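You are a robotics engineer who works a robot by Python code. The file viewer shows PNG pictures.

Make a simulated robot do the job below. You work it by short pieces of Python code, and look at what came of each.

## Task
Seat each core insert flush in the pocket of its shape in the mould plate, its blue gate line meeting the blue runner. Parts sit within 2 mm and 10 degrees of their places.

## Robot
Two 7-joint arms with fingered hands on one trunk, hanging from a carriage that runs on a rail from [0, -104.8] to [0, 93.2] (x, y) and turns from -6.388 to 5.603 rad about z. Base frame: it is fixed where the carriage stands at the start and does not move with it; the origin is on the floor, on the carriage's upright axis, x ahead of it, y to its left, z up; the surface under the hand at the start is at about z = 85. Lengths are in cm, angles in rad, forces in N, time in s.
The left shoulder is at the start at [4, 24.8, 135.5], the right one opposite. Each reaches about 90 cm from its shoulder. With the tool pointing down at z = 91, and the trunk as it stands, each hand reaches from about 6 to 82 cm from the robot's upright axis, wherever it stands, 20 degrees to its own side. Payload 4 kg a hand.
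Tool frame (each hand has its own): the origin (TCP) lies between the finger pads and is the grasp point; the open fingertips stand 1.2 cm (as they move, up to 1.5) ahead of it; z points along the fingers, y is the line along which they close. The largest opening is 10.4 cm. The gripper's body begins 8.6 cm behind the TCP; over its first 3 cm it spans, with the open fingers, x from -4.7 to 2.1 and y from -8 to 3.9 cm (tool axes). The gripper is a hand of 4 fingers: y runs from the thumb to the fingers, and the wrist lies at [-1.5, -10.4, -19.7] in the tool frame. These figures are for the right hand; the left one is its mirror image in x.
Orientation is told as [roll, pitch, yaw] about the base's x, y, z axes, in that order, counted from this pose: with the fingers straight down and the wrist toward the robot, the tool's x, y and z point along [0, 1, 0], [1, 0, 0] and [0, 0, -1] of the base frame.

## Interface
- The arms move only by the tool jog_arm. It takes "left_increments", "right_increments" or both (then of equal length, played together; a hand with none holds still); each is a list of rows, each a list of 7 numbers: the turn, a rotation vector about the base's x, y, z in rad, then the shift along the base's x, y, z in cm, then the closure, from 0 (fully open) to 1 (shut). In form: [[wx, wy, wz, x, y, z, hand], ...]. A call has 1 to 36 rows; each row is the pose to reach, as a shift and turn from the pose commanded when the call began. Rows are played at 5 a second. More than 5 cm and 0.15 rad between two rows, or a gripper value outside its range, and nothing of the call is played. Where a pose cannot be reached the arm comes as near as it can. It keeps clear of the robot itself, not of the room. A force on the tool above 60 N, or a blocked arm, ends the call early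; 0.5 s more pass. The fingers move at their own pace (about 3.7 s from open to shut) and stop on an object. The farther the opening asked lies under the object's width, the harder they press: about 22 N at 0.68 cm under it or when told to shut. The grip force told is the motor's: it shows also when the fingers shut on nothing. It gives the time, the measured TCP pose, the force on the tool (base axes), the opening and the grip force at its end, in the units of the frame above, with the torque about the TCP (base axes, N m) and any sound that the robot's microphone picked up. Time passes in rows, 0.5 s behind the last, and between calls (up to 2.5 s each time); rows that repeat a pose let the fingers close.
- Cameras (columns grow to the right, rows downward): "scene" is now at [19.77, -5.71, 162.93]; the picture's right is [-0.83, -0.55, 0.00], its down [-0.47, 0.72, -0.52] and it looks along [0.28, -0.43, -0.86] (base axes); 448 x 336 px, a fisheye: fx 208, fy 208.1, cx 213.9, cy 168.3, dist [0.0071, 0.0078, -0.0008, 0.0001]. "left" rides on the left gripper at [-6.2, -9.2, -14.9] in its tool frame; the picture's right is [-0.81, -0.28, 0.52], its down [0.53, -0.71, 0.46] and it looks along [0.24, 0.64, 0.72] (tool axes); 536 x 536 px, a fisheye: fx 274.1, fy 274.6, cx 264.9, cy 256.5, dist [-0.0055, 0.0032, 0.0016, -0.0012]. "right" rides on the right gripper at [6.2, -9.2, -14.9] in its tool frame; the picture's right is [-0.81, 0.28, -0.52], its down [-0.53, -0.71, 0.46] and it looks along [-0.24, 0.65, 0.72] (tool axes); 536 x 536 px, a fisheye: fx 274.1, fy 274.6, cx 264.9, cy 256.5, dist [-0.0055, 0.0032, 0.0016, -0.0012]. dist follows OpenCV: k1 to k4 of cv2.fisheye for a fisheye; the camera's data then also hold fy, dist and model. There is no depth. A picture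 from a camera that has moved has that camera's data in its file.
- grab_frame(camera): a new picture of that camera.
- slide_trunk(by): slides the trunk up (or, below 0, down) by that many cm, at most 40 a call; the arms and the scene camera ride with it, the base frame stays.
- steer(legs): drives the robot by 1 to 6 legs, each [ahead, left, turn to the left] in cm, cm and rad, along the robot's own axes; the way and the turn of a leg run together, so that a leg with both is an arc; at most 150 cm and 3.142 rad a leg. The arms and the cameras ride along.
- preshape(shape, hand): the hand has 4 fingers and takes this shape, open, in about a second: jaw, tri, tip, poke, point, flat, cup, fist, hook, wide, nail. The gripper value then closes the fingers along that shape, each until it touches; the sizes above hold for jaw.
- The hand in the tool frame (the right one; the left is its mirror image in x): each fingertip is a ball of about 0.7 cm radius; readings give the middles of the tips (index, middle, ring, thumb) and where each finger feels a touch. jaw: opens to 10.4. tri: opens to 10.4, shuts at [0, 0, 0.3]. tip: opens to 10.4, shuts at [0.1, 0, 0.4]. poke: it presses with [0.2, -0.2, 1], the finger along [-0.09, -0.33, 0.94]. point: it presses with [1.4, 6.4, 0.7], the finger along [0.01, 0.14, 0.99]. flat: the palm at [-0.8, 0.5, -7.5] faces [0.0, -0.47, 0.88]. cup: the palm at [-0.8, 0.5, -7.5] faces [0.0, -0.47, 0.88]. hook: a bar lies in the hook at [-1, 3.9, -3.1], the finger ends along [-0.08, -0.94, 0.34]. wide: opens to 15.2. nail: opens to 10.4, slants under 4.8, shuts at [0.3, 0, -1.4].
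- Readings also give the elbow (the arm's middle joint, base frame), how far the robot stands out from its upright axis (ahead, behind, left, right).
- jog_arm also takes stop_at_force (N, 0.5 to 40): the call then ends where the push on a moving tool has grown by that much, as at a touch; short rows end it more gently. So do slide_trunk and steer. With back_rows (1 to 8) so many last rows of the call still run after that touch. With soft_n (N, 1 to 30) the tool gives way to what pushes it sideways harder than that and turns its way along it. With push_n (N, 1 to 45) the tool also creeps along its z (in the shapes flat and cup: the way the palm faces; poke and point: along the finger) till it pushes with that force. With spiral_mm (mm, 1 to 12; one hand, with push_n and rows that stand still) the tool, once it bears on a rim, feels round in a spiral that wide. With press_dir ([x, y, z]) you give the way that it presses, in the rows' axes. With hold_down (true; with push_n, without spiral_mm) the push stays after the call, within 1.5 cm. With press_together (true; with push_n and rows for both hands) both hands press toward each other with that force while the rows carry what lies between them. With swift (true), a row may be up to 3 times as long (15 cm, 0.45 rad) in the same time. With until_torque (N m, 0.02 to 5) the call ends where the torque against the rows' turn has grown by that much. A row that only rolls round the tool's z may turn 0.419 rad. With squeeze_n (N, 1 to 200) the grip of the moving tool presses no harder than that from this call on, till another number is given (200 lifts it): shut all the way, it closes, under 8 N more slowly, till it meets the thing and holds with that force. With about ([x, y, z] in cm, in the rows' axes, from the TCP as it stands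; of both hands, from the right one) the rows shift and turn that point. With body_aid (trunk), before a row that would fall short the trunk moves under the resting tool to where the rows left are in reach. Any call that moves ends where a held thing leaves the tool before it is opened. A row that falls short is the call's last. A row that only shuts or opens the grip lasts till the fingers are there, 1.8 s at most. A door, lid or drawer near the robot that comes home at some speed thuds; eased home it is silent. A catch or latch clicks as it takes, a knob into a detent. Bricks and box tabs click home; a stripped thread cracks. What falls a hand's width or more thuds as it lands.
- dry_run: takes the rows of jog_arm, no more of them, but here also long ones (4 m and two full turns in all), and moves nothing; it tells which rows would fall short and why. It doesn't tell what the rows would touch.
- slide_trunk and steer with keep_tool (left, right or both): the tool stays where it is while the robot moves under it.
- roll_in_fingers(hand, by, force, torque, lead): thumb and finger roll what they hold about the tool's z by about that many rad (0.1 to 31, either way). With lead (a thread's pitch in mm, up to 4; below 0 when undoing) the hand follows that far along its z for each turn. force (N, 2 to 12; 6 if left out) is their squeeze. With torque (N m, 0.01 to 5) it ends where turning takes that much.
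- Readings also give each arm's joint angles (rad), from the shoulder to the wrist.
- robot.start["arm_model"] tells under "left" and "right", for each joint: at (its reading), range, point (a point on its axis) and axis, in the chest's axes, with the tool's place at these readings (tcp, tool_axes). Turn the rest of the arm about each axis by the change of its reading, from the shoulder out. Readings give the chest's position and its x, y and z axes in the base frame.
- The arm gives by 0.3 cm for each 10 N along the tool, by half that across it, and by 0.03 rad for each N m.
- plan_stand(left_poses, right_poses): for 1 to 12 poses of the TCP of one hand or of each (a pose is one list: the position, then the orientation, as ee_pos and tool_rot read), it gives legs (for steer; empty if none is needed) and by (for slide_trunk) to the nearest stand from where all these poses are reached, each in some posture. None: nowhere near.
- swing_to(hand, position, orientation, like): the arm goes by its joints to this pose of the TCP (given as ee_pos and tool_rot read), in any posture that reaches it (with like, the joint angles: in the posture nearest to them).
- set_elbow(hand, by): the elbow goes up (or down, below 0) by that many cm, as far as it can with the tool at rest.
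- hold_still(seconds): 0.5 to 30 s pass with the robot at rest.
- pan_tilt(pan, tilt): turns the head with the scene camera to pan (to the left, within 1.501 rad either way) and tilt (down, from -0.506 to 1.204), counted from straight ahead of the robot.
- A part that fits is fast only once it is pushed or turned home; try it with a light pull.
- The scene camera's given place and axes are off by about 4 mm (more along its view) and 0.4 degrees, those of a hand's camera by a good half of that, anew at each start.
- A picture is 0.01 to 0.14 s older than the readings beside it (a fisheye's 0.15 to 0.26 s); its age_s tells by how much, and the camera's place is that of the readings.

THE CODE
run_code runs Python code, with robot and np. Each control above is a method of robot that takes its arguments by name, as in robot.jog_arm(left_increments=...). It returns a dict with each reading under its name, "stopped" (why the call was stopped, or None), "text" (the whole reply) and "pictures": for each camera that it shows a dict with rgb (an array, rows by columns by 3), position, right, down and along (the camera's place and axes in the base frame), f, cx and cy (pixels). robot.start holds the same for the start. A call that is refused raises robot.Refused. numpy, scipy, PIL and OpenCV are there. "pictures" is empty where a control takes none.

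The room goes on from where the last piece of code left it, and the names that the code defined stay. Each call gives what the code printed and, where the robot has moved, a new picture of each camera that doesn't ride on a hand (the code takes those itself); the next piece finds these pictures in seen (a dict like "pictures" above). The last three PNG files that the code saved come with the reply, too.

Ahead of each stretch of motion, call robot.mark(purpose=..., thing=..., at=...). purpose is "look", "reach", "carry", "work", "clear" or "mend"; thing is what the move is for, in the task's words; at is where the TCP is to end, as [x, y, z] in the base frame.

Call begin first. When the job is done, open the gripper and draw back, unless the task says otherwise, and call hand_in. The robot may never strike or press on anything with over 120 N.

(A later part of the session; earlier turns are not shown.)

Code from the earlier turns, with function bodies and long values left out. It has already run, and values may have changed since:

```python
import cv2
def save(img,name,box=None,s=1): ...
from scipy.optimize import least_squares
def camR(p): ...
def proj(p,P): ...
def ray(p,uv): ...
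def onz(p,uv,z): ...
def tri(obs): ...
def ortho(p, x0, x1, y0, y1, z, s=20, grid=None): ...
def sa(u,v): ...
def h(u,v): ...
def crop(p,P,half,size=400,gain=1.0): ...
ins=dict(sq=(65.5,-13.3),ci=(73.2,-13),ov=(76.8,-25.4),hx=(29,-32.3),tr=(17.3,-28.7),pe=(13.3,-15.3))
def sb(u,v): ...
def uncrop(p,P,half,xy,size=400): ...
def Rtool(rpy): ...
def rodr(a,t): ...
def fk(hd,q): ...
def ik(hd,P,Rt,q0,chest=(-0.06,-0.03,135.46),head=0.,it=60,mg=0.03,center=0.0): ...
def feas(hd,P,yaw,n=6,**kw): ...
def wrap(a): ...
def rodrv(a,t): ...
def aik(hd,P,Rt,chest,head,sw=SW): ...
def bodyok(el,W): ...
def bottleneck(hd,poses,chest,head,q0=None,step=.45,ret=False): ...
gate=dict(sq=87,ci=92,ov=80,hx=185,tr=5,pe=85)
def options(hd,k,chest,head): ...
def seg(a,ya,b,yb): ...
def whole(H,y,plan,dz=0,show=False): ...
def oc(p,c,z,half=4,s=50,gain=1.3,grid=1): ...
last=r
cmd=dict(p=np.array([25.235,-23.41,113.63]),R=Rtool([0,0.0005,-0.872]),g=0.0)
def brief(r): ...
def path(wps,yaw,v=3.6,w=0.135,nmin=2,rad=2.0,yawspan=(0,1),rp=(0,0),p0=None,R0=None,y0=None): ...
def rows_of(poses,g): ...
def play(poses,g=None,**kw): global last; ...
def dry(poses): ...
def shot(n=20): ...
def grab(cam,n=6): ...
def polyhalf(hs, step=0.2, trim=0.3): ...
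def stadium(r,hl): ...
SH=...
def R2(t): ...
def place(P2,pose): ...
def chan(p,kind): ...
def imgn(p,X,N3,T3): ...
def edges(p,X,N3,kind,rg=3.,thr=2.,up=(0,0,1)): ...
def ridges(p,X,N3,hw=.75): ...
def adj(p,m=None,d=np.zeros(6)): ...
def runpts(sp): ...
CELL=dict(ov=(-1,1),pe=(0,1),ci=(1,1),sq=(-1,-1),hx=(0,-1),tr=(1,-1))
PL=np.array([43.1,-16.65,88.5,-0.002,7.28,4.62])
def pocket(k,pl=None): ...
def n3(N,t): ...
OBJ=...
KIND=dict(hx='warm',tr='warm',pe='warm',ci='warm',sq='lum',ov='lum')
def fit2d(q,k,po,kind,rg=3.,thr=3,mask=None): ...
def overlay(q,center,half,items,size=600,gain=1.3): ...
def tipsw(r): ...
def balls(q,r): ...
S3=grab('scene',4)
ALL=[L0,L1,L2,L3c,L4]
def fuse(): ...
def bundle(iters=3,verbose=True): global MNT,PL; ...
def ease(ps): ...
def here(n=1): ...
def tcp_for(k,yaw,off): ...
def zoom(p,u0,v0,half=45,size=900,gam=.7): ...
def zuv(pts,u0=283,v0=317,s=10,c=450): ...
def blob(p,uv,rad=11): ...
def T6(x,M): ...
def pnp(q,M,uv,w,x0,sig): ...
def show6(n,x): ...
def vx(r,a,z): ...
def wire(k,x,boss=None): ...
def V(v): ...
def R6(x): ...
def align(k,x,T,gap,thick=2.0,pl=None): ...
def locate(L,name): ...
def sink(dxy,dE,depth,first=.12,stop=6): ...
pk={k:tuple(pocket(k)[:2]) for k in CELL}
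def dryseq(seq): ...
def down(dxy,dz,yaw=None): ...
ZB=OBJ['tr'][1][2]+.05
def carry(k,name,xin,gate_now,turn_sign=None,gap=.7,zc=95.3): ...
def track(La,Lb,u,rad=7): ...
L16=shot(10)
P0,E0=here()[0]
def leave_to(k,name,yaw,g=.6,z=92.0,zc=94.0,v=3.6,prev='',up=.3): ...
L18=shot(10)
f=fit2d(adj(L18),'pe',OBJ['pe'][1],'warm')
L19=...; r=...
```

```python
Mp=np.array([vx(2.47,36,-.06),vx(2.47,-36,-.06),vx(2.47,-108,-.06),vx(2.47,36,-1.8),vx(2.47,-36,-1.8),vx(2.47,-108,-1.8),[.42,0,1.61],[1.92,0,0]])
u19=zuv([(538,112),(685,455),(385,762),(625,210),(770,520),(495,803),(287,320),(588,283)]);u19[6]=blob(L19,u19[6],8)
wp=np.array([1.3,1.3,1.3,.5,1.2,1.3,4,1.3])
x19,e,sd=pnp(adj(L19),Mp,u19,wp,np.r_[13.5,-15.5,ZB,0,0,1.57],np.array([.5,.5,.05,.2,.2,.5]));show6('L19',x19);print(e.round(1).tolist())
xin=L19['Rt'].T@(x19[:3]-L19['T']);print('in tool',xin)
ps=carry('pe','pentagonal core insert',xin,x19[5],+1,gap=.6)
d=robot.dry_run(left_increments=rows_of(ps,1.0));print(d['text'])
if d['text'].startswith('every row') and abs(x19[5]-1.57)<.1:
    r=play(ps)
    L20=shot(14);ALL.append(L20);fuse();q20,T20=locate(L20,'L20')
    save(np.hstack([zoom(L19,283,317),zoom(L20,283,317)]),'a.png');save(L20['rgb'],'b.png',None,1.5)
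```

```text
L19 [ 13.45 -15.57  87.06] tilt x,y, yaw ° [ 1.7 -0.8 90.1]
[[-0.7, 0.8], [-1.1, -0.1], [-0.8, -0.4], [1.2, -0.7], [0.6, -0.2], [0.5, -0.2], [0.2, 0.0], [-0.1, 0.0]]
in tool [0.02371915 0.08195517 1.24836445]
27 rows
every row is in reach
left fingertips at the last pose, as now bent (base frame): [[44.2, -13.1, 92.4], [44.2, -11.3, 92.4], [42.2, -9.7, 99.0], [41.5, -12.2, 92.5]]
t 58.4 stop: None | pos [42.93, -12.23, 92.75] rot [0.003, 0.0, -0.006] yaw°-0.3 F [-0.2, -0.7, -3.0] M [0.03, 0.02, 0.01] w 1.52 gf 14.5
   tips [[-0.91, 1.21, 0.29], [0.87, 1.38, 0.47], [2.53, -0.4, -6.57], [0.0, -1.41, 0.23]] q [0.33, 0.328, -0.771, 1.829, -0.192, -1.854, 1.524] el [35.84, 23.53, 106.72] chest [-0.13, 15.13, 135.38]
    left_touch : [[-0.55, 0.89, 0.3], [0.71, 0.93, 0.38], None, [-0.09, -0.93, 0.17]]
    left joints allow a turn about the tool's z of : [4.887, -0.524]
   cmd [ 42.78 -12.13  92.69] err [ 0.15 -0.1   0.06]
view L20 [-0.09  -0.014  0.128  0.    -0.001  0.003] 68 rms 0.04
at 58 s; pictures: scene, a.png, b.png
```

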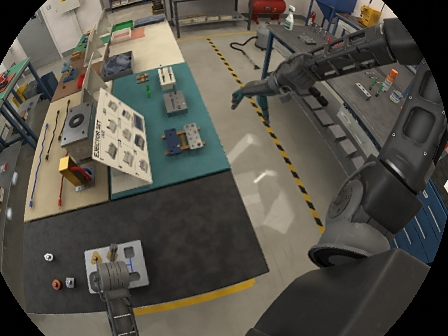

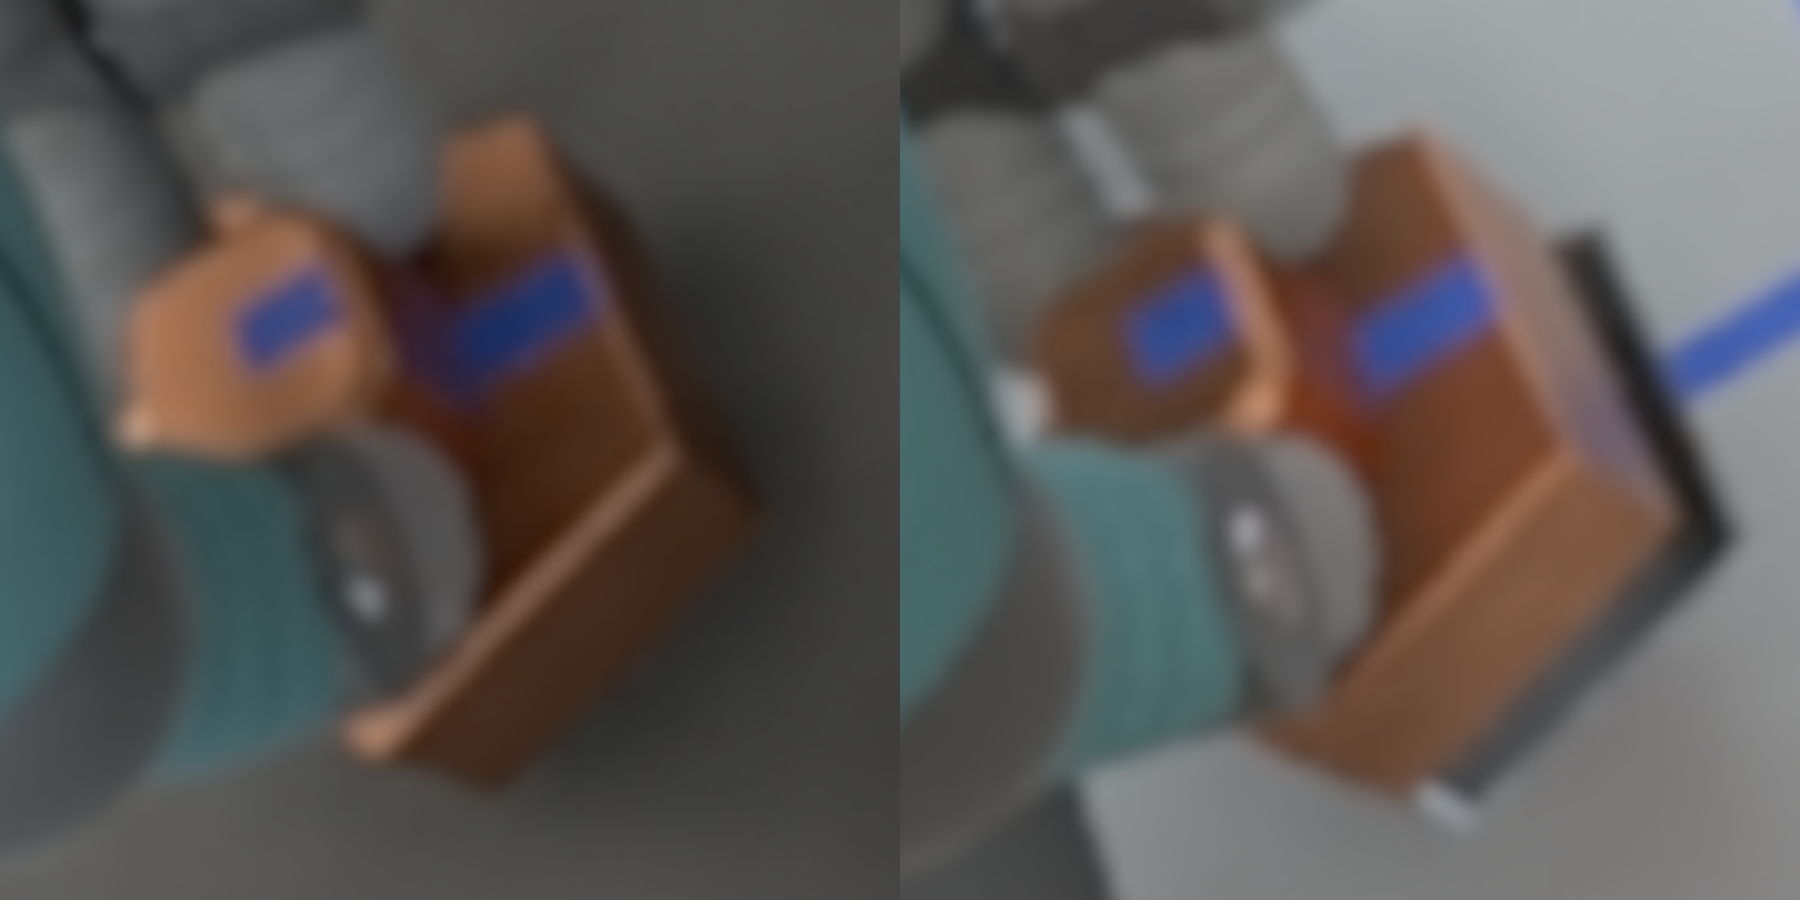

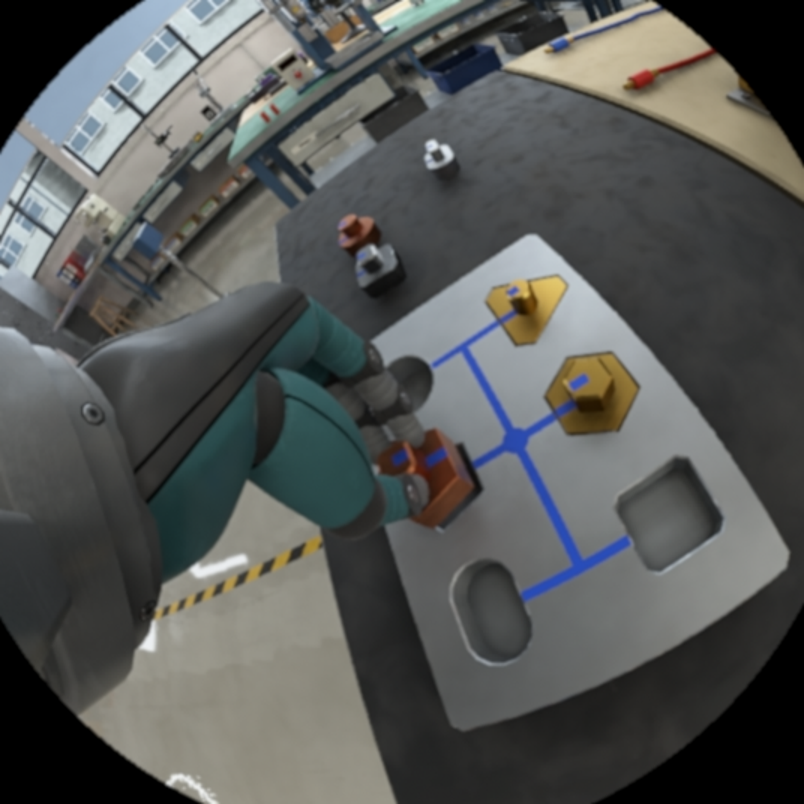

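```python
u20=zuv([(525,120),(680,455),(388,762),(630,215),(778,520),(505,803),(280,325),(583,283)]);u20[6]=blob(L20,u20[6],8)
pred=T20+L20['Rt']@xin
x20,e,sd=pnp(q20,Mp,u20,wp,np.r_[pred,0,0,-1.57],np.array([.5,.5,.05,.2,.2,.5]));show6('L20',x20);print(e.round(1).tolist(),pred)
bot=T6(x20,np.array([[0,0,-2]]))[0];po=pocket('pe');print('bottom',bot,'pocket',po)
for k in('hx','tr'):
    f=fit2d(q20,k,pocket(k),'warm');print(k,'seated',(f[0]-pocket(k)).round(3),f[1:])
save(overlay(q20,T20-[0,0,1.5],50,[(wire('pe',x20),(0,255,0)),(place(SH['pe'][0],po),(255,0,0))],size=900),'a.png')
```

```text
L20 [ 42.88 -12.07  91.58] tilt x,y, yaw ° [ -2.7   1.  -88.8]
[[-0.1, 0.2], [-0.8, -0.2], [-0.6, 0.2], [0.4, -1.2], [0.1, -0.4], [0.3, 0.2], [0.1, 0.0], [-0.1, 0.1]] [ 42.92881319 -12.12014459  91.56831354]
bottom [ 42.84255183 -12.16167358  89.57799989] pocket [ 42.95997861 -12.24194918  88.77085581  -1.56860599]
hx seated [-0.019 -0.014  0.    -0.015] (np.float64(0.027442104090253838), np.int64(59), np.float64(0.3692847397541441))
tr seated [-0.026 -0.047  0.    -0.003] (np.float64(0.0029692382855264062), np.int64(65), np.float64(0.5948054797943948))
at 58 s; pictures: a.png
```

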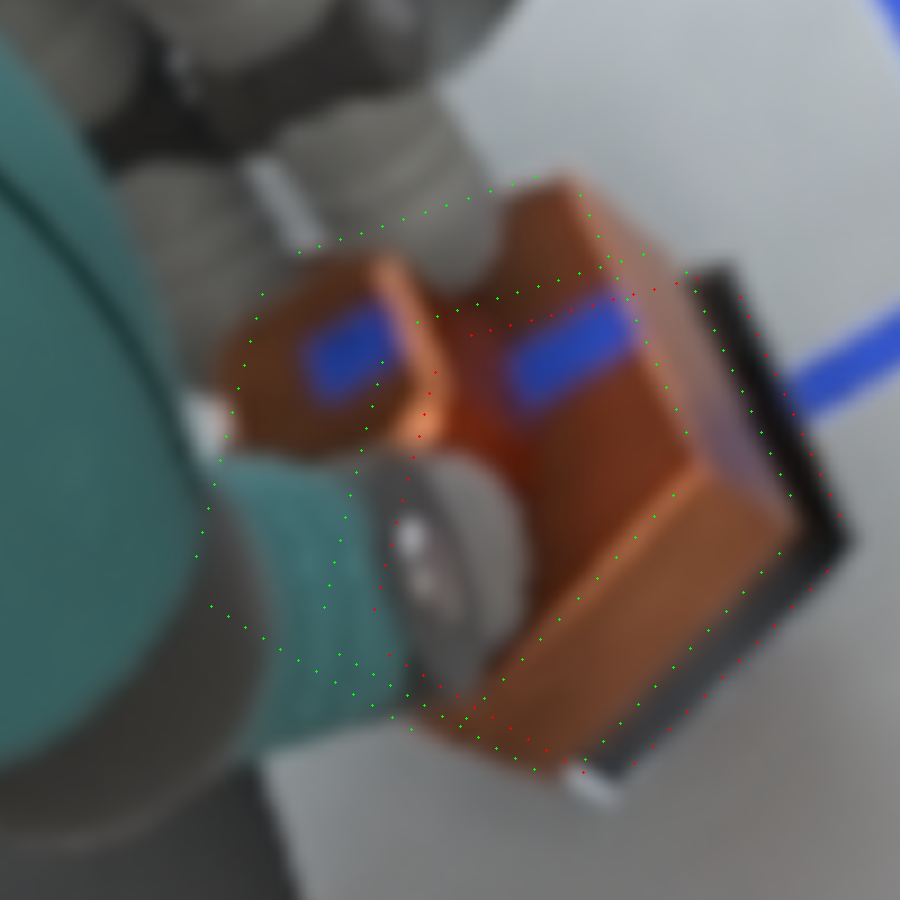

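```python
def sink(dxy,dE,gap,press=.2,stop=9):
    P0,E0=here()[0];P1=P0+np.r_[dxy,0];E1=E0+dE
    ds=[gap*.25,gap*.5,gap*.8,gap+.1,gap+.35,gap+.7,gap+1.1,gap+1.5,gap+1.8,gap+2.02,gap+2+press]
    return play([(P1-[0,0,d],E1) for d in ds],stop_at_force=stop)
robot.mark(purpose='work',thing='pentagonal core insert into its pocket',at=[42.95,-12.3,89.9])
r=sink([.09,-.15],np.radians([1,0,-.9]),.81)
L21=shot(10);ALL.append(L21);fuse();q21,T21=locate(L21,'L21')
save(zoom(L21,283,317),'a.png')
```

```text
t 61.0 stop: None | pos [43.06, -12.31, 89.85] rot [0.016, -0.003, -0.019] yaw°-1.1 F [-0.7, -0.1, 3.4] M [0.02, -0.01, 0.01] w 1.54 gf 14.1
   tips [[-0.91, 1.21, 0.29], [0.87, 1.38, 0.47], [2.53, -0.4, -6.57], [0.0, -1.41, 0.23]] q [0.316, 0.319, -0.789, 1.758, -0.209, -1.785, 1.534] el [35.62, 24.33, 106.12] chest [-0.12, 15.12, 135.38]
    left_touch : [[-0.53, 0.96, 0.31], [0.73, 0.92, 0.3], None, [-0.02, -0.95, 0.24]]
    left joints allow a turn about the tool's z of : [4.712, -0.698]
   cmd [ 42.87 -12.28  89.68] err [ 0.19 -0.03  0.17]
view L21 [-0.138 -0.012  0.03   0.    -0.001  0.001] 61 rms 0.04
at 61 s; pictures: scene, a.png
```

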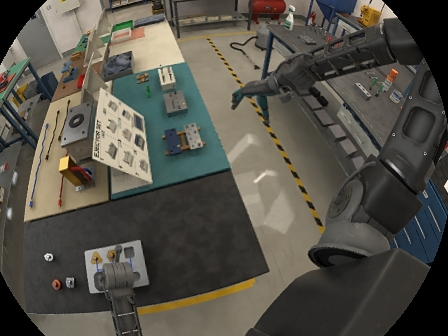

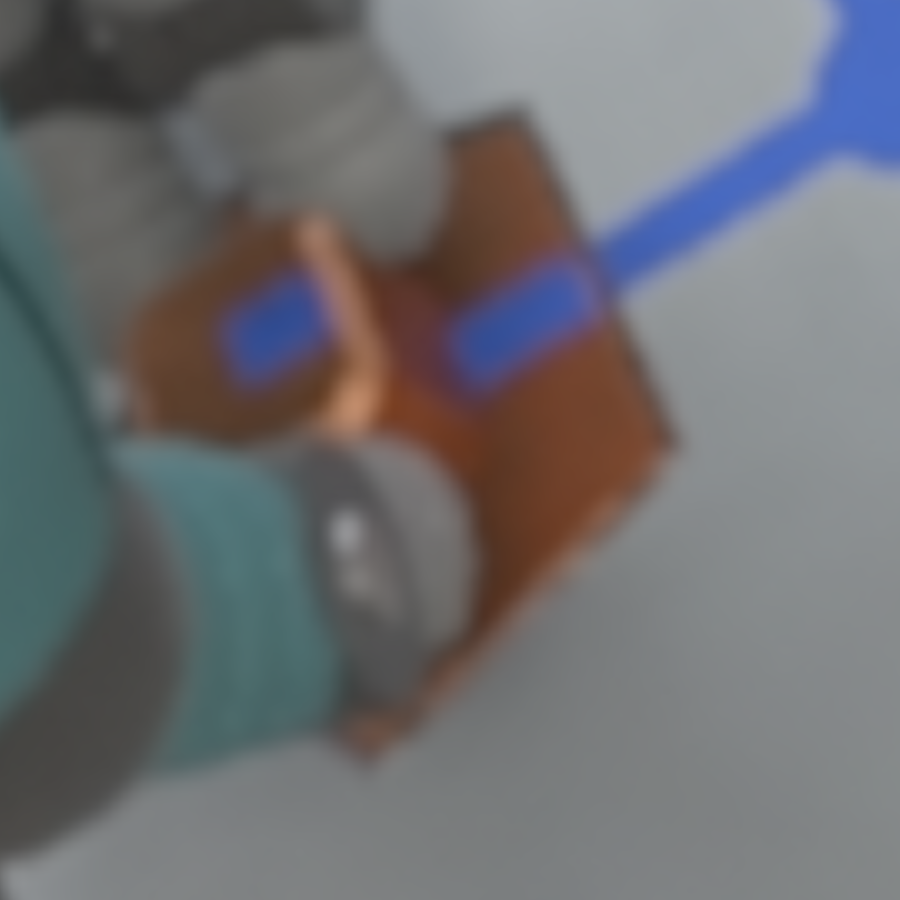

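```python
ZI=PL[2]-1.7
rows=[]
for v in('L0','L15','L20'):
    rows.append(np.hstack([oc(V(v),ins[k],ZI,gain=1.0) for k in('sq','ci','ov')]))
    for k in('sq','ci','ov'):
        f=fit2d(V(v),k,np.r_[ins[k][0]-.25,ins[k][1],ZI,np.radians(gate[k])],KIND[k]);print(v,k,f[0][:2].round(2),np.degrees(f[0][3]).round(1),np.round(f[1:],2))
save(np.vstack(rows),'a.png')
```

```text
L0 sq [ 65.66 -13.58] 82.8 [ 0.09 55.    0.32]
L0 ci [ 73.39 -13.16] 92.0 [ 0.18 41.    0.59]
L0 ov [ 76.83 -25.65] 78.6 [ 0.12 65.    0.48]
L15 sq [ 65.63 -13.6 ] 83.7 [ 0.05 49.    0.21]
L15 ci [ 73.38 -13.2 ] 92.0 [ 0.13 41.    0.54]
L15 ov [ 76.85 -25.7 ] 80.0 [0. 0. 0.]
L20 sq [ 65.69 -13.64] 84.3 [ 0.08 49.    0.33]
L20 ci [ 73.46 -13.18] 92.0 [ 0.19 35.    0.59]
L20 ov [ 76.97 -25.64] 77.8 [ 0.09 60.    0.37]
at 61 s; pictures: a.png
```

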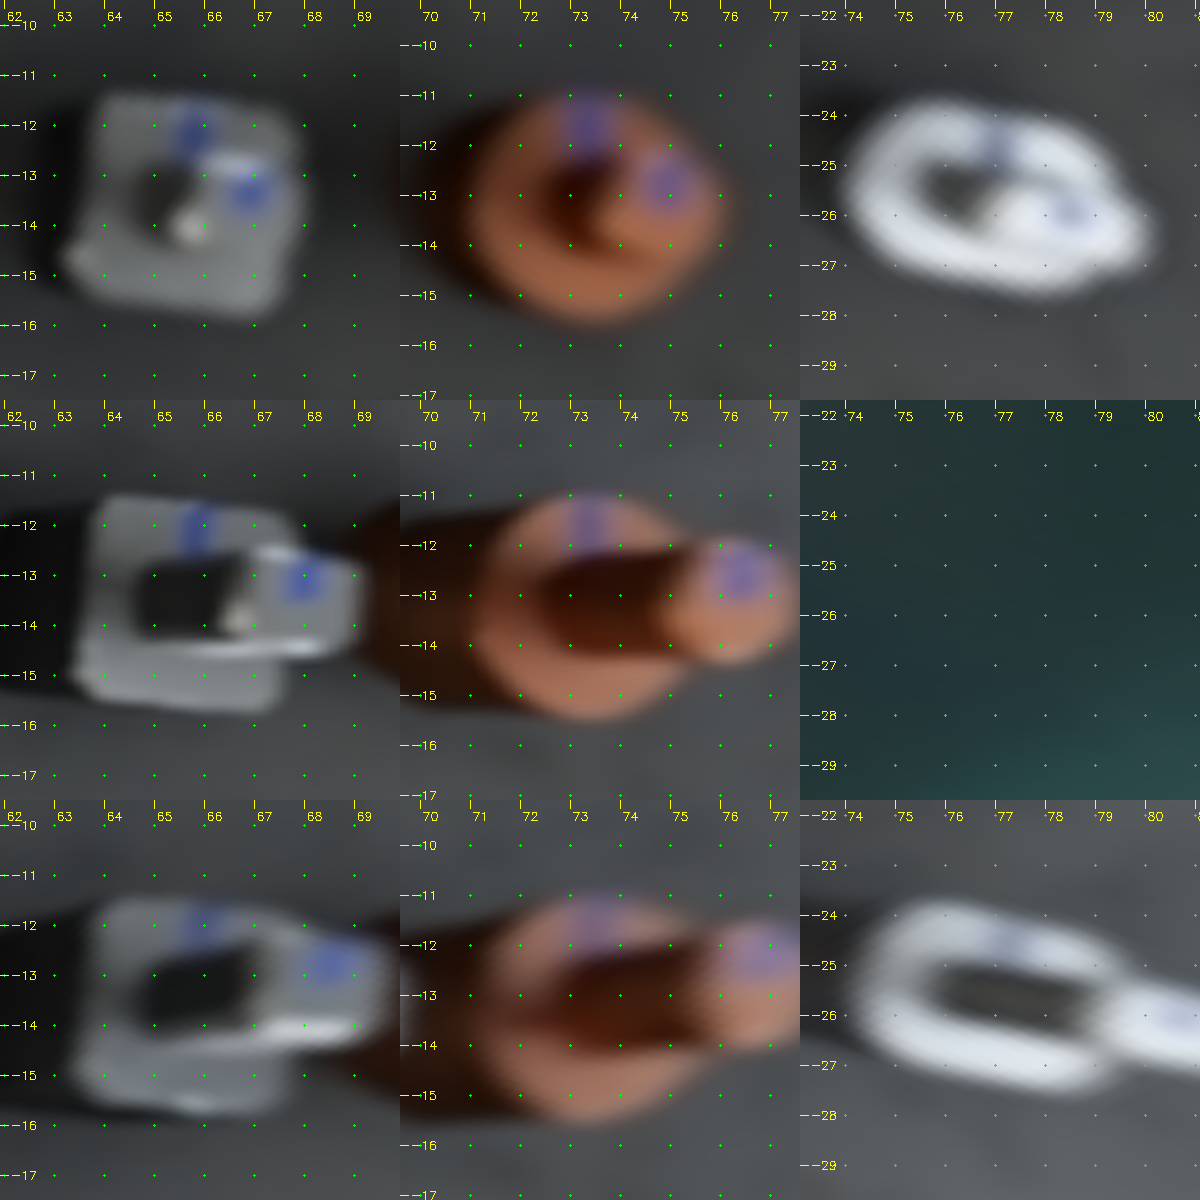

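```python
OBJ['ci'][1][:]=[73.35,-13.2,ZI,np.radians(90)];OBJ['sq'][1][:]=[65.65,-13.6,ZI,np.radians(83.7)];OBJ['ov'][1][:]=[76.85,-25.65,ZI,np.radians(78.2)]
for k in('ci','sq','ov'): ins[k]=tuple(OBJ[k][1][:2]);gate[k]=np.degrees(OBJ[k][1][3])
def dry(poses):
    if len(poses)>36: poses=[poses[int(i)] for i in np.linspace(0,len(poses)-1,36).round()]
    t=robot.dry_run(left_increments=rows_of(poses,cmd['g']))['text'].split('\n')[0];print(t);return t.startswith('every')
def dryseq(seq):
    ps=[];P=cmd['p'];y=np.degrees(cmd['yaw']);lab=[]
    for Q,yy in seq:
        n=int(max(2,np.ceil(abs(yy-y)/25)))
        ps+=[(P+(np.array(Q)-P)*t,np.radians([0,0,y+(yy-y)*t])) for t in np.linspace(0,1,n+1)[1:]];P=np.array(Q);y=yy;lab.append(len(ps))
    print([s[1] for s in seq],'rows',lab,end=' ');return dry(ps)
ok=dryseq([(pk['pe']+(94,),-1),(ins['ci']+(88.1,),0),(ins['ci']+(95,),-10),(pk['ci']+(95,),-170),(pk['ci']+(89.7,),-192),(ins['sq']+(88.1,),-96),(pk['sq']+(89.7,),-90)])
if ok:
    r=leave_to('ci','round core insert',0,g=.55,prev='pentagonal core insert')
    L22=shot(12);ALL.append(L22);fuse()
    print(fit2d(adj(L22),'ci',OBJ['ci'][1],'warm'),OBJ['ci'][1],L22['T'])
    for k in('sq','ov'): print(k,fit2d(adj(L22),k,OBJ[k][1],'lum'))
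    save(L22['rgb'],'a.png',None,1.5)
    save(np.vstack([np.hstack([oc(adj(L22),ins[k],z,gain=1.0) for k in('sq','ci','ov')]) for z in(ZI,ZI+1.6)]),'b.png')
```

```text
[-1, 0, -10, -170, -192, -96, -90] rows [2, 4, 6, 13, 15, 19, 21] every row is in reach
t 62.1 stop: None | pos [42.98, -12.37, 89.98] rot [0.018, -0.003, -0.019] yaw°-1.1 F [0.0, -0.1, -0.3] M [0.03, -0.01, 0.0] w 4.49 gf 0.0
   tips [[-0.96, 3.04, 0.39], [0.91, 3.0, 0.32], [2.5, -0.59, -5.73], [0.08, -3.01, 0.39]] q [0.318, 0.319, -0.787, 1.759, -0.208, -1.789, 1.532] el [35.49, 24.0, 106.12] chest [-0.01, 15.08, 135.39]
    left joints allow a turn about the tool's z of : [4.712, -0.698]
   cmd [ 42.87 -12.28  89.98] err [ 0.11 -0.09  0.  ]
t 65.2 stop: None | pos [73.42, -13.23, 91.85] rot [0.003, 0.0, -0.002] yaw°-0.1 F [0.4, 0.3, 0.7] M [-0.02, 0.02, -0.02] w 4.64 gf 0.1
   tips [[-0.96, 3.04, 0.39], [0.91, 3.0, 0.32], [2.5, -0.67, -5.62], [0.03, -3.08, 0.28]] q [0.726, 0.403, -0.538, 1.016, 0.047, -1.272, 1.155] el [44.58, 18.3, 114.23] chest [-0.02, 15.08, 135.44]
    left joints allow a turn about the tool's z of : [1.745, -0.698]
   cmd [ 73.35 -13.2   92.  ] err [ 0.07 -0.03 -0.15]
(array([ 73.30029976, -13.35300337,  87.07085581,   1.57079628]), np.float64(0.06672253353629244), np.int64(37), np.float64(0.29338722701199643)) [ 73.35       -13.2         87.07085581   1.57079633] [ 73.43599626 -13.17563936  91.87606313]
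sq (array([ 65.6365762 , -13.7463929 ,  87.07085581,   1.46147064]), np.float64(0.028070657320486664), np.int64(55), np.float64(0.21351388262465137))
ov (array([ 76.7254024 , -25.6410002 ,  87.07085581,   1.3753862 ]), np.float64(0.034455125219084705), np.int64(65), np.float64(0.44494059505719225))
at 65 s; pictures: scene, a.png, b.png
```

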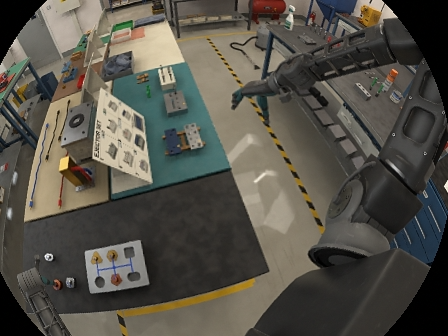

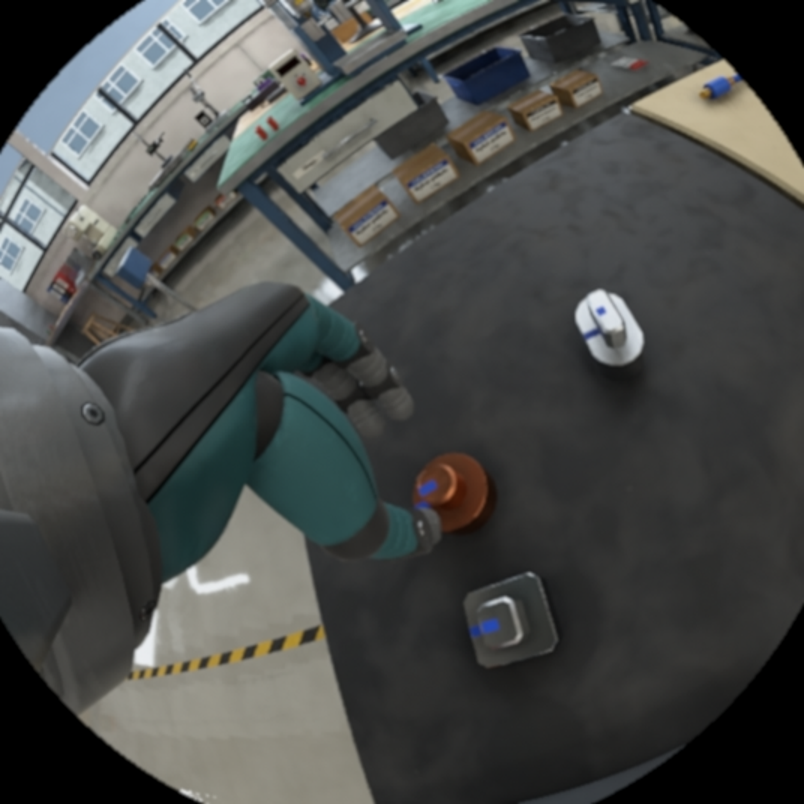

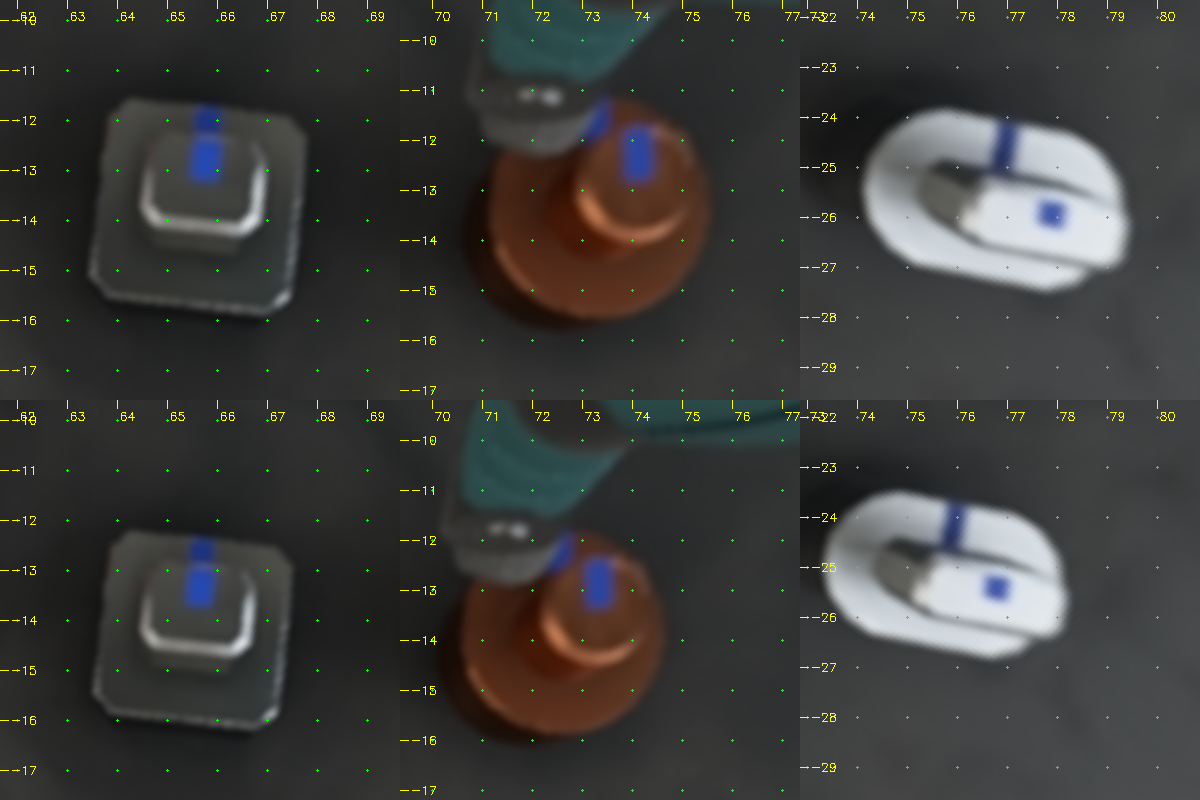

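```python
r=down([-.22,-.12],-3.85)
L23=shot(10);ALL.append(L23);fuse()
f=fit2d(adj(L23),'ci',OBJ['ci'][1]-[0,.1,.08,0],'warm');print(f,L23['T'])
if r['stopped'] is None and f[2]>15 and np.linalg.norm(f[0][:2]-L23['T'][:2])<.35:
    r=play(here(3),[.82,1.0,1.0],squeeze_n=14)
    L24=shot(10);ALL.append(L24);fuse()
    save(np.hstack([zoom(L23,283,317),zoom(L24,283,317)]),'a.png')
else: save(L23['rgb'],'a.png',None,2)
```

```text
t 67.4 stop: None | pos [73.17, -13.43, 88.17] rot [0.003, 0.0, -0.002] yaw°-0.1 F [-0.8, -0.1, 0.9] M [0.0, 0.04, 0.05] w 4.64 gf 0.1
   tips [[-0.96, 3.04, 0.39], [0.91, 3.0, 0.32], [2.5, -0.67, -5.62], [0.03, -3.08, 0.28]] q [0.724, 0.36, -0.552, 0.897, 0.014, -1.175, 1.189] el [43.68, 16.88, 113.99] chest [-0.02, 15.08, 135.44]
    left joints allow a turn about the tool's z of : [1.571, -0.524]
   cmd [ 73.13 -13.32  88.15] err [ 0.04 -0.11  0.02]
(array([ 73.3952329 , -13.40772295,  86.99085581,   1.57079673]), np.float64(0.020073875343135008), np.int64(34), np.float64(0.7046560950366741)) [ 73.18615377 -13.36661369  88.10226212]
t 69.3 stop: None | pos [73.15, -13.46, 88.25] rot [0.003, -0.002, -0.002] yaw°-0.1 F [-0.2, 0.5, 1.4] M [-0.02, 0.03, 0.0] w 1.7 gf 14.1
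   tips [[-0.81, 1.41, 0.45], [0.85, 1.52, 0.25], [2.46, -0.53, -6.43], [-0.08, -1.5, 0.22]] q [0.724, 0.361, -0.55, 0.901, 0.014, -1.176, 1.187] el [43.68, 16.88, 113.99] chest [-0.01, 15.08, 135.44]
    left_mean force : [-0.21, -0.3, 0.38]
    left_touch : [[-0.52, 1.1, 0.37], [0.63, 0.98, 0.28], None, [0.06, -0.87, 0.18]]
    right_mean force : [0.07, 0.23, 0.0]
    left joints allow a turn about the tool's z of : [1.571, -0.524]
   cmd [ 73.13 -13.32  88.15] err [ 0.02 -0.14  0.1 ]
at 69 s; pictures: scene, a.png
```

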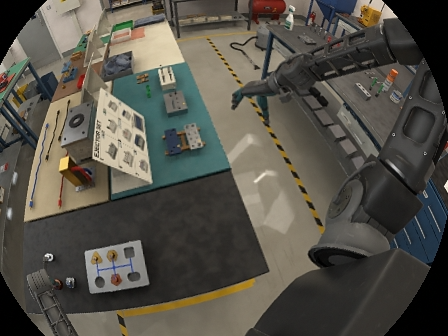

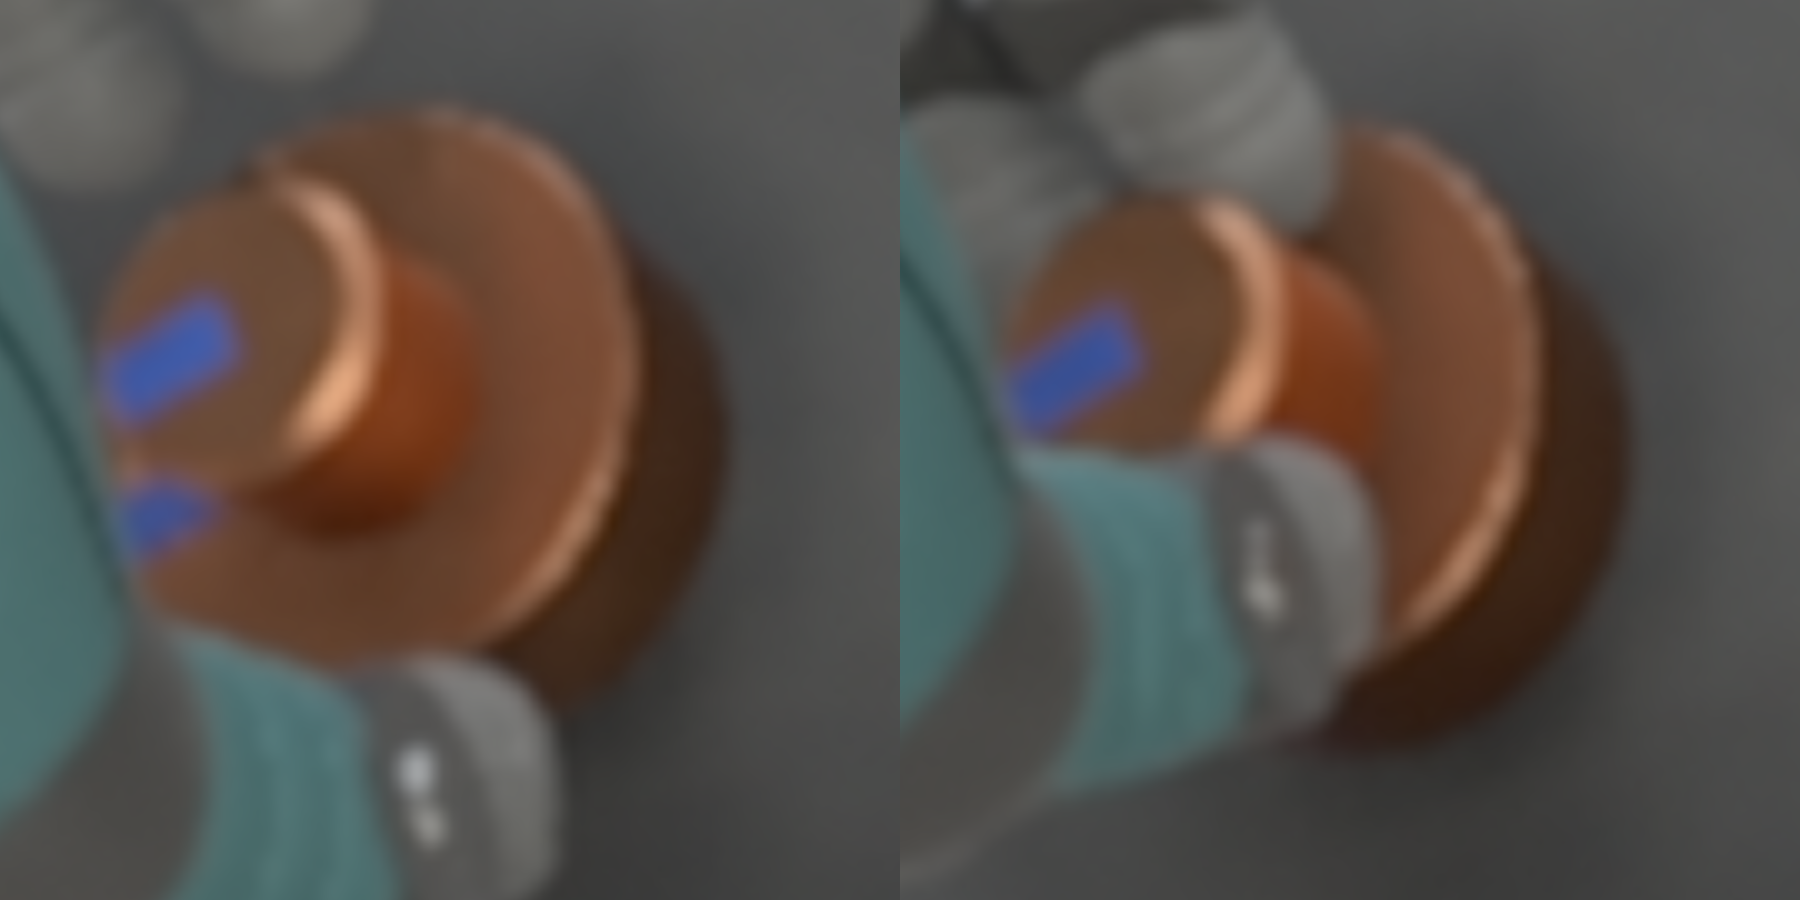

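```python
def arc(r,z,a0,a1,st=6):
    a=np.radians(np.arange(a0,a1+.1,st));N=np.c_[np.cos(a),np.sin(a),0*a];return N*r+[0,0,z],N
def line(a,b,n,k=8):
    return np.linspace(np.array(a,float),np.array(b,float),k),np.tile(np.array(n,float),(k,1))
def fit6(q,feats,x0,sig,iters=5):
    x=x0.copy()
    for it in range(iters):
        obs=[]
        for P,N,kind,wg in feats(x):
            uv,n,ok=edges(q,T6(x,P),N@R6(x).T,kind,rg=3 if it<2 else 1.8,thr=2,up=R6(x)[:,2]);obs.append((P[ok],uv[ok],n[ok],wg))
        res=lambda x:[((proj(q,T6(x,P))-uv)*n).sum(1) for P,uv,n,wg in obs]
        def f(x):
            e=np.concatenate([np.sign(e)*.6*np.sqrt(np.log1p((e/.6)**2))*o[3] for e,o in zip(res(x),obs)]);return np.r_[e,(x-x0)/sig]
        x=least_squares(f,x).x
    print('   residuals',[(len(e),round(float(e.mean()),2),round(float(e.std()),2)) for e in res(x) if len(e)])
    return x,np.vstack([o[1] for o in obs]),T6(x,np.vstack([o[0] for o in obs]))
def cifeats(L):
    def g(x):
        d=np.degrees(L['rot'][2]-x[5])
        return [line([.12,.28,1.61],[.75,.28,1.61],[0,1,0])+('blue',2.5),line([.12,-.28,1.61],[.75,-.28,1.61],[0,-1,0])+('blue',2.5),line([-.02,-.13,1.61],[-.02,.13,1.61],[-1,0,0],3)+('blue',1.5),
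                arc(2.15,-.05,306+d,342+d)+('warm',1),arc(2.17,-1.8,170+d,285+d)+('warm',1),arc(1.0,1.55,340+d,410+d,10)+('warm',.7)]
    return g
sg=np.array([.5,.5,.03,.1,.1,.5])
for nm,L in(('L23',L23),('L24',L24)):
    x24,uv,X=fit6(adj(L),cifeats(L),np.r_[73.33,-13.38,87.0,0,0,np.radians(92)],sg);show6(nm,x24)
xin=L24['Rt'].T@(x24[:3]-L24['T']);print('in tool',xin)
im24=overlay(adj(L24),L24['T']-[0,0,1.5],45,[(X,(0,255,0)),(onz(adj(L24),uv,80),(255,0,0))],size=800)
if abs(np.degrees(x24[5])-92)<6 and np.abs(xin[:2]).max()<.3:
    ps=carry('ci','round core insert',xin,x24[5],-1,gap=.55)
    if dry(ps):
        r=play(ps)
        L25=shot(14);ALL.append(L25);fuse();q25,T25=locate(L25,'L25')
        pred=T25+L25['Rt']@xin
        x25,uv,X=fit6(q25,cifeats(L25),np.r_[pred,0,0,-1.57],sg);show6('L25',x25)
        po=pocket('ci');print('pred',pred,'bottom',T6(x25,np.array([[0,0,-2]])),'pocket',po)
        save(np.hstack([im24,overlay(q25,T25-[0,0,1.5],45,[(X,(0,255,0)),(onz(q25,uv,80),(255,0,0)),(place(SH['ci'][0],po),(255,255,0))],size=800)]),'a.png');save(L25['rgb'],'b.png',None,1.5)
```

```text
residuals [(8, 0.02, 0.08), (8, 0.03, 0.06), (3, 0.04, 0.1), (7, -0.71, 0.19), (18, -0.07, 0.35), (8, -0.17, 0.09)]
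L23 [ 73.43 -13.32  87.  ] tilt x,y, yaw ° [-0.4  0.1 93.1]
   residuals [(8, 0.01, 0.09), (8, 0.02, 0.08), (3, 0.01, 0.09), (4, -1.21, 0.1), (20, -0.02, 0.2), (8, -0.28, 0.21)]
L24 [ 73.43 -13.29  87.  ] tilt x,y, yaw ° [-0.7  1.2 93.6]
in tool [0.08550721 0.19445011 1.19461874]
27 rows
every row is in reach
t 74.9 stop: None | pos [50.45, -12.15, 92.41] rot [0.003, -0.002, 3.075] yaw°176.2 F [-0.9, 0.4, -3.6] M [-0.01, 0.02, 0.0] w 1.71 gf 14.3
   tips [[-0.81, 1.41, 0.45], [0.91, 1.43, 0.23], [2.66, -0.39, -6.63], [-0.19, -1.36, 0.2]] q [0.85, 0.463, -0.85, 1.012, 1.459, -1.751, -1.962] el [46.41, 17.63, 117.1] chest [-0.05, 14.96, 135.45]
    left_touch : [[-0.42, 1.12, 0.35], [0.73, 1.05, 0.38], None, [-0.17, -0.92, 0.11]]
    left joints allow a turn about the tool's z of : [1.222, -4.189]
   cmd [ 50.31 -12.06  92.53] err [ 0.14 -0.09 -0.12]
view L25 [0. 0. 0. 0. 0. 0.] 0 rms nan
   residuals [(8, 0.28, 0.18), (8, 0.34, 0.05), (3, -0.04, 0.08), (4, -0.32, 0.31), (20, 0.1, 0.25), (8, -0.39, 0.19)]
L25 [ 50.23 -12.21  91.3 ] tilt x,y, yaw ° [ -0.   -2.7 -84.4]
pred [ 50.20106842 -12.22069749  91.30358436] bottom [[ 50.32074179 -12.21042032  89.29839492]] pocket [ 50.15187898 -12.2261965   88.77085581  -1.56860599]
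at 75 s; pictures: scene, a.png, b.png
```

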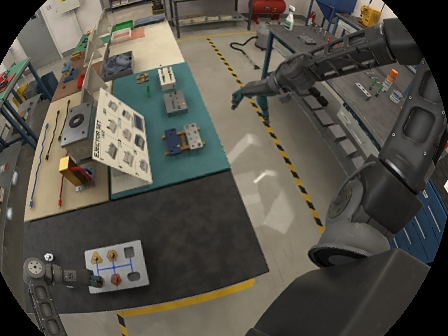

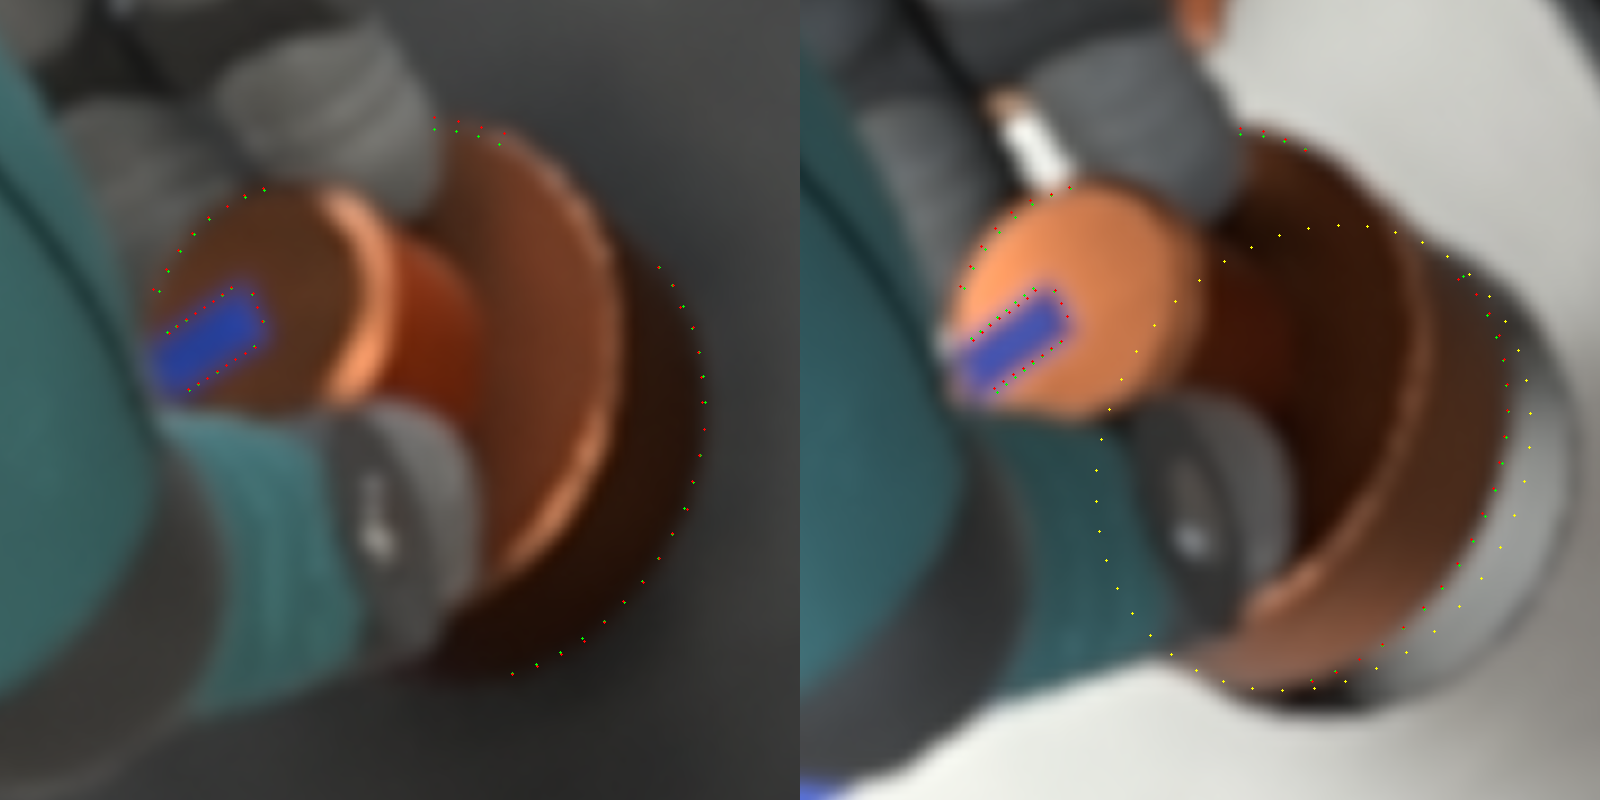

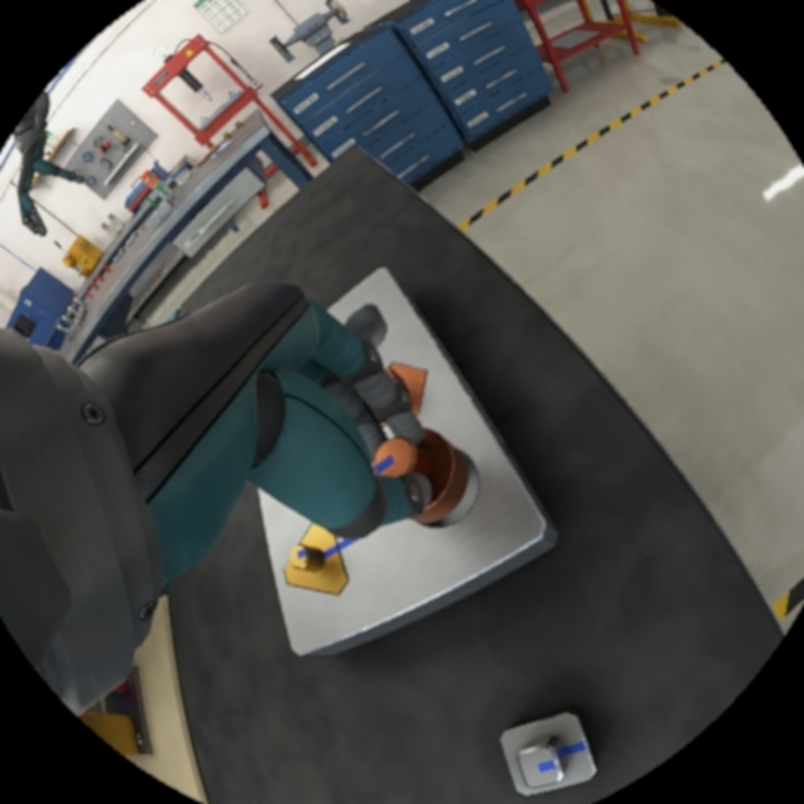

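```python
q=adj(L25)
f=fit2d(q,'tr',pocket('tr'),'warm',rg=6);print('tr',(f[0]-pocket('tr')).round(3),f[1:])
f=fit2d(q,'sq',OBJ['sq'][1],'lum',rg=6);print('sq',(f[0]-OBJ['sq'][1]).round(3),f[1:])
def plate_ortho(q):
    im=ortho(q,29,57,-26,-7,PL[2],40,1).copy()
    for k in CELL:
        for X in place(SH[k][0],pocket(k)): cv2.circle(im,(int((X[0]-29)*40),int((-7-X[1])*40)),1,(255,0,0),-1)
    return im
save(np.vstack([plate_ortho(q),plate_ortho(V('L7'))]),'a.png')
print(L25['T'],L25['tcp'],L25['raw'][0],L25['position'])
S25=grab('scene',6)
save(np.hstack([ortho(S,27,60,-28,-5,PL[2],20,1) for S in(S3,S25)]),'b.png')
```

```text
tr [ 0.357  0.48   0.    -0.007] (np.float64(-0.08234596626199432), np.int64(54), np.float64(0.47582485337231395))
sq [-0.189  0.235  0.     0.004] (np.float64(-0.022342847690569597), np.int64(55), np.float64(0.1521848657815826))
[ 50.40347413 -12.14579423  92.49759345] [ 50.45 -12.15  92.41] [ 59.99  -6.58 107.36] [ 60.03652587  -6.58420577 107.27240655]
at 75 s; pictures: a.png, b.png
```

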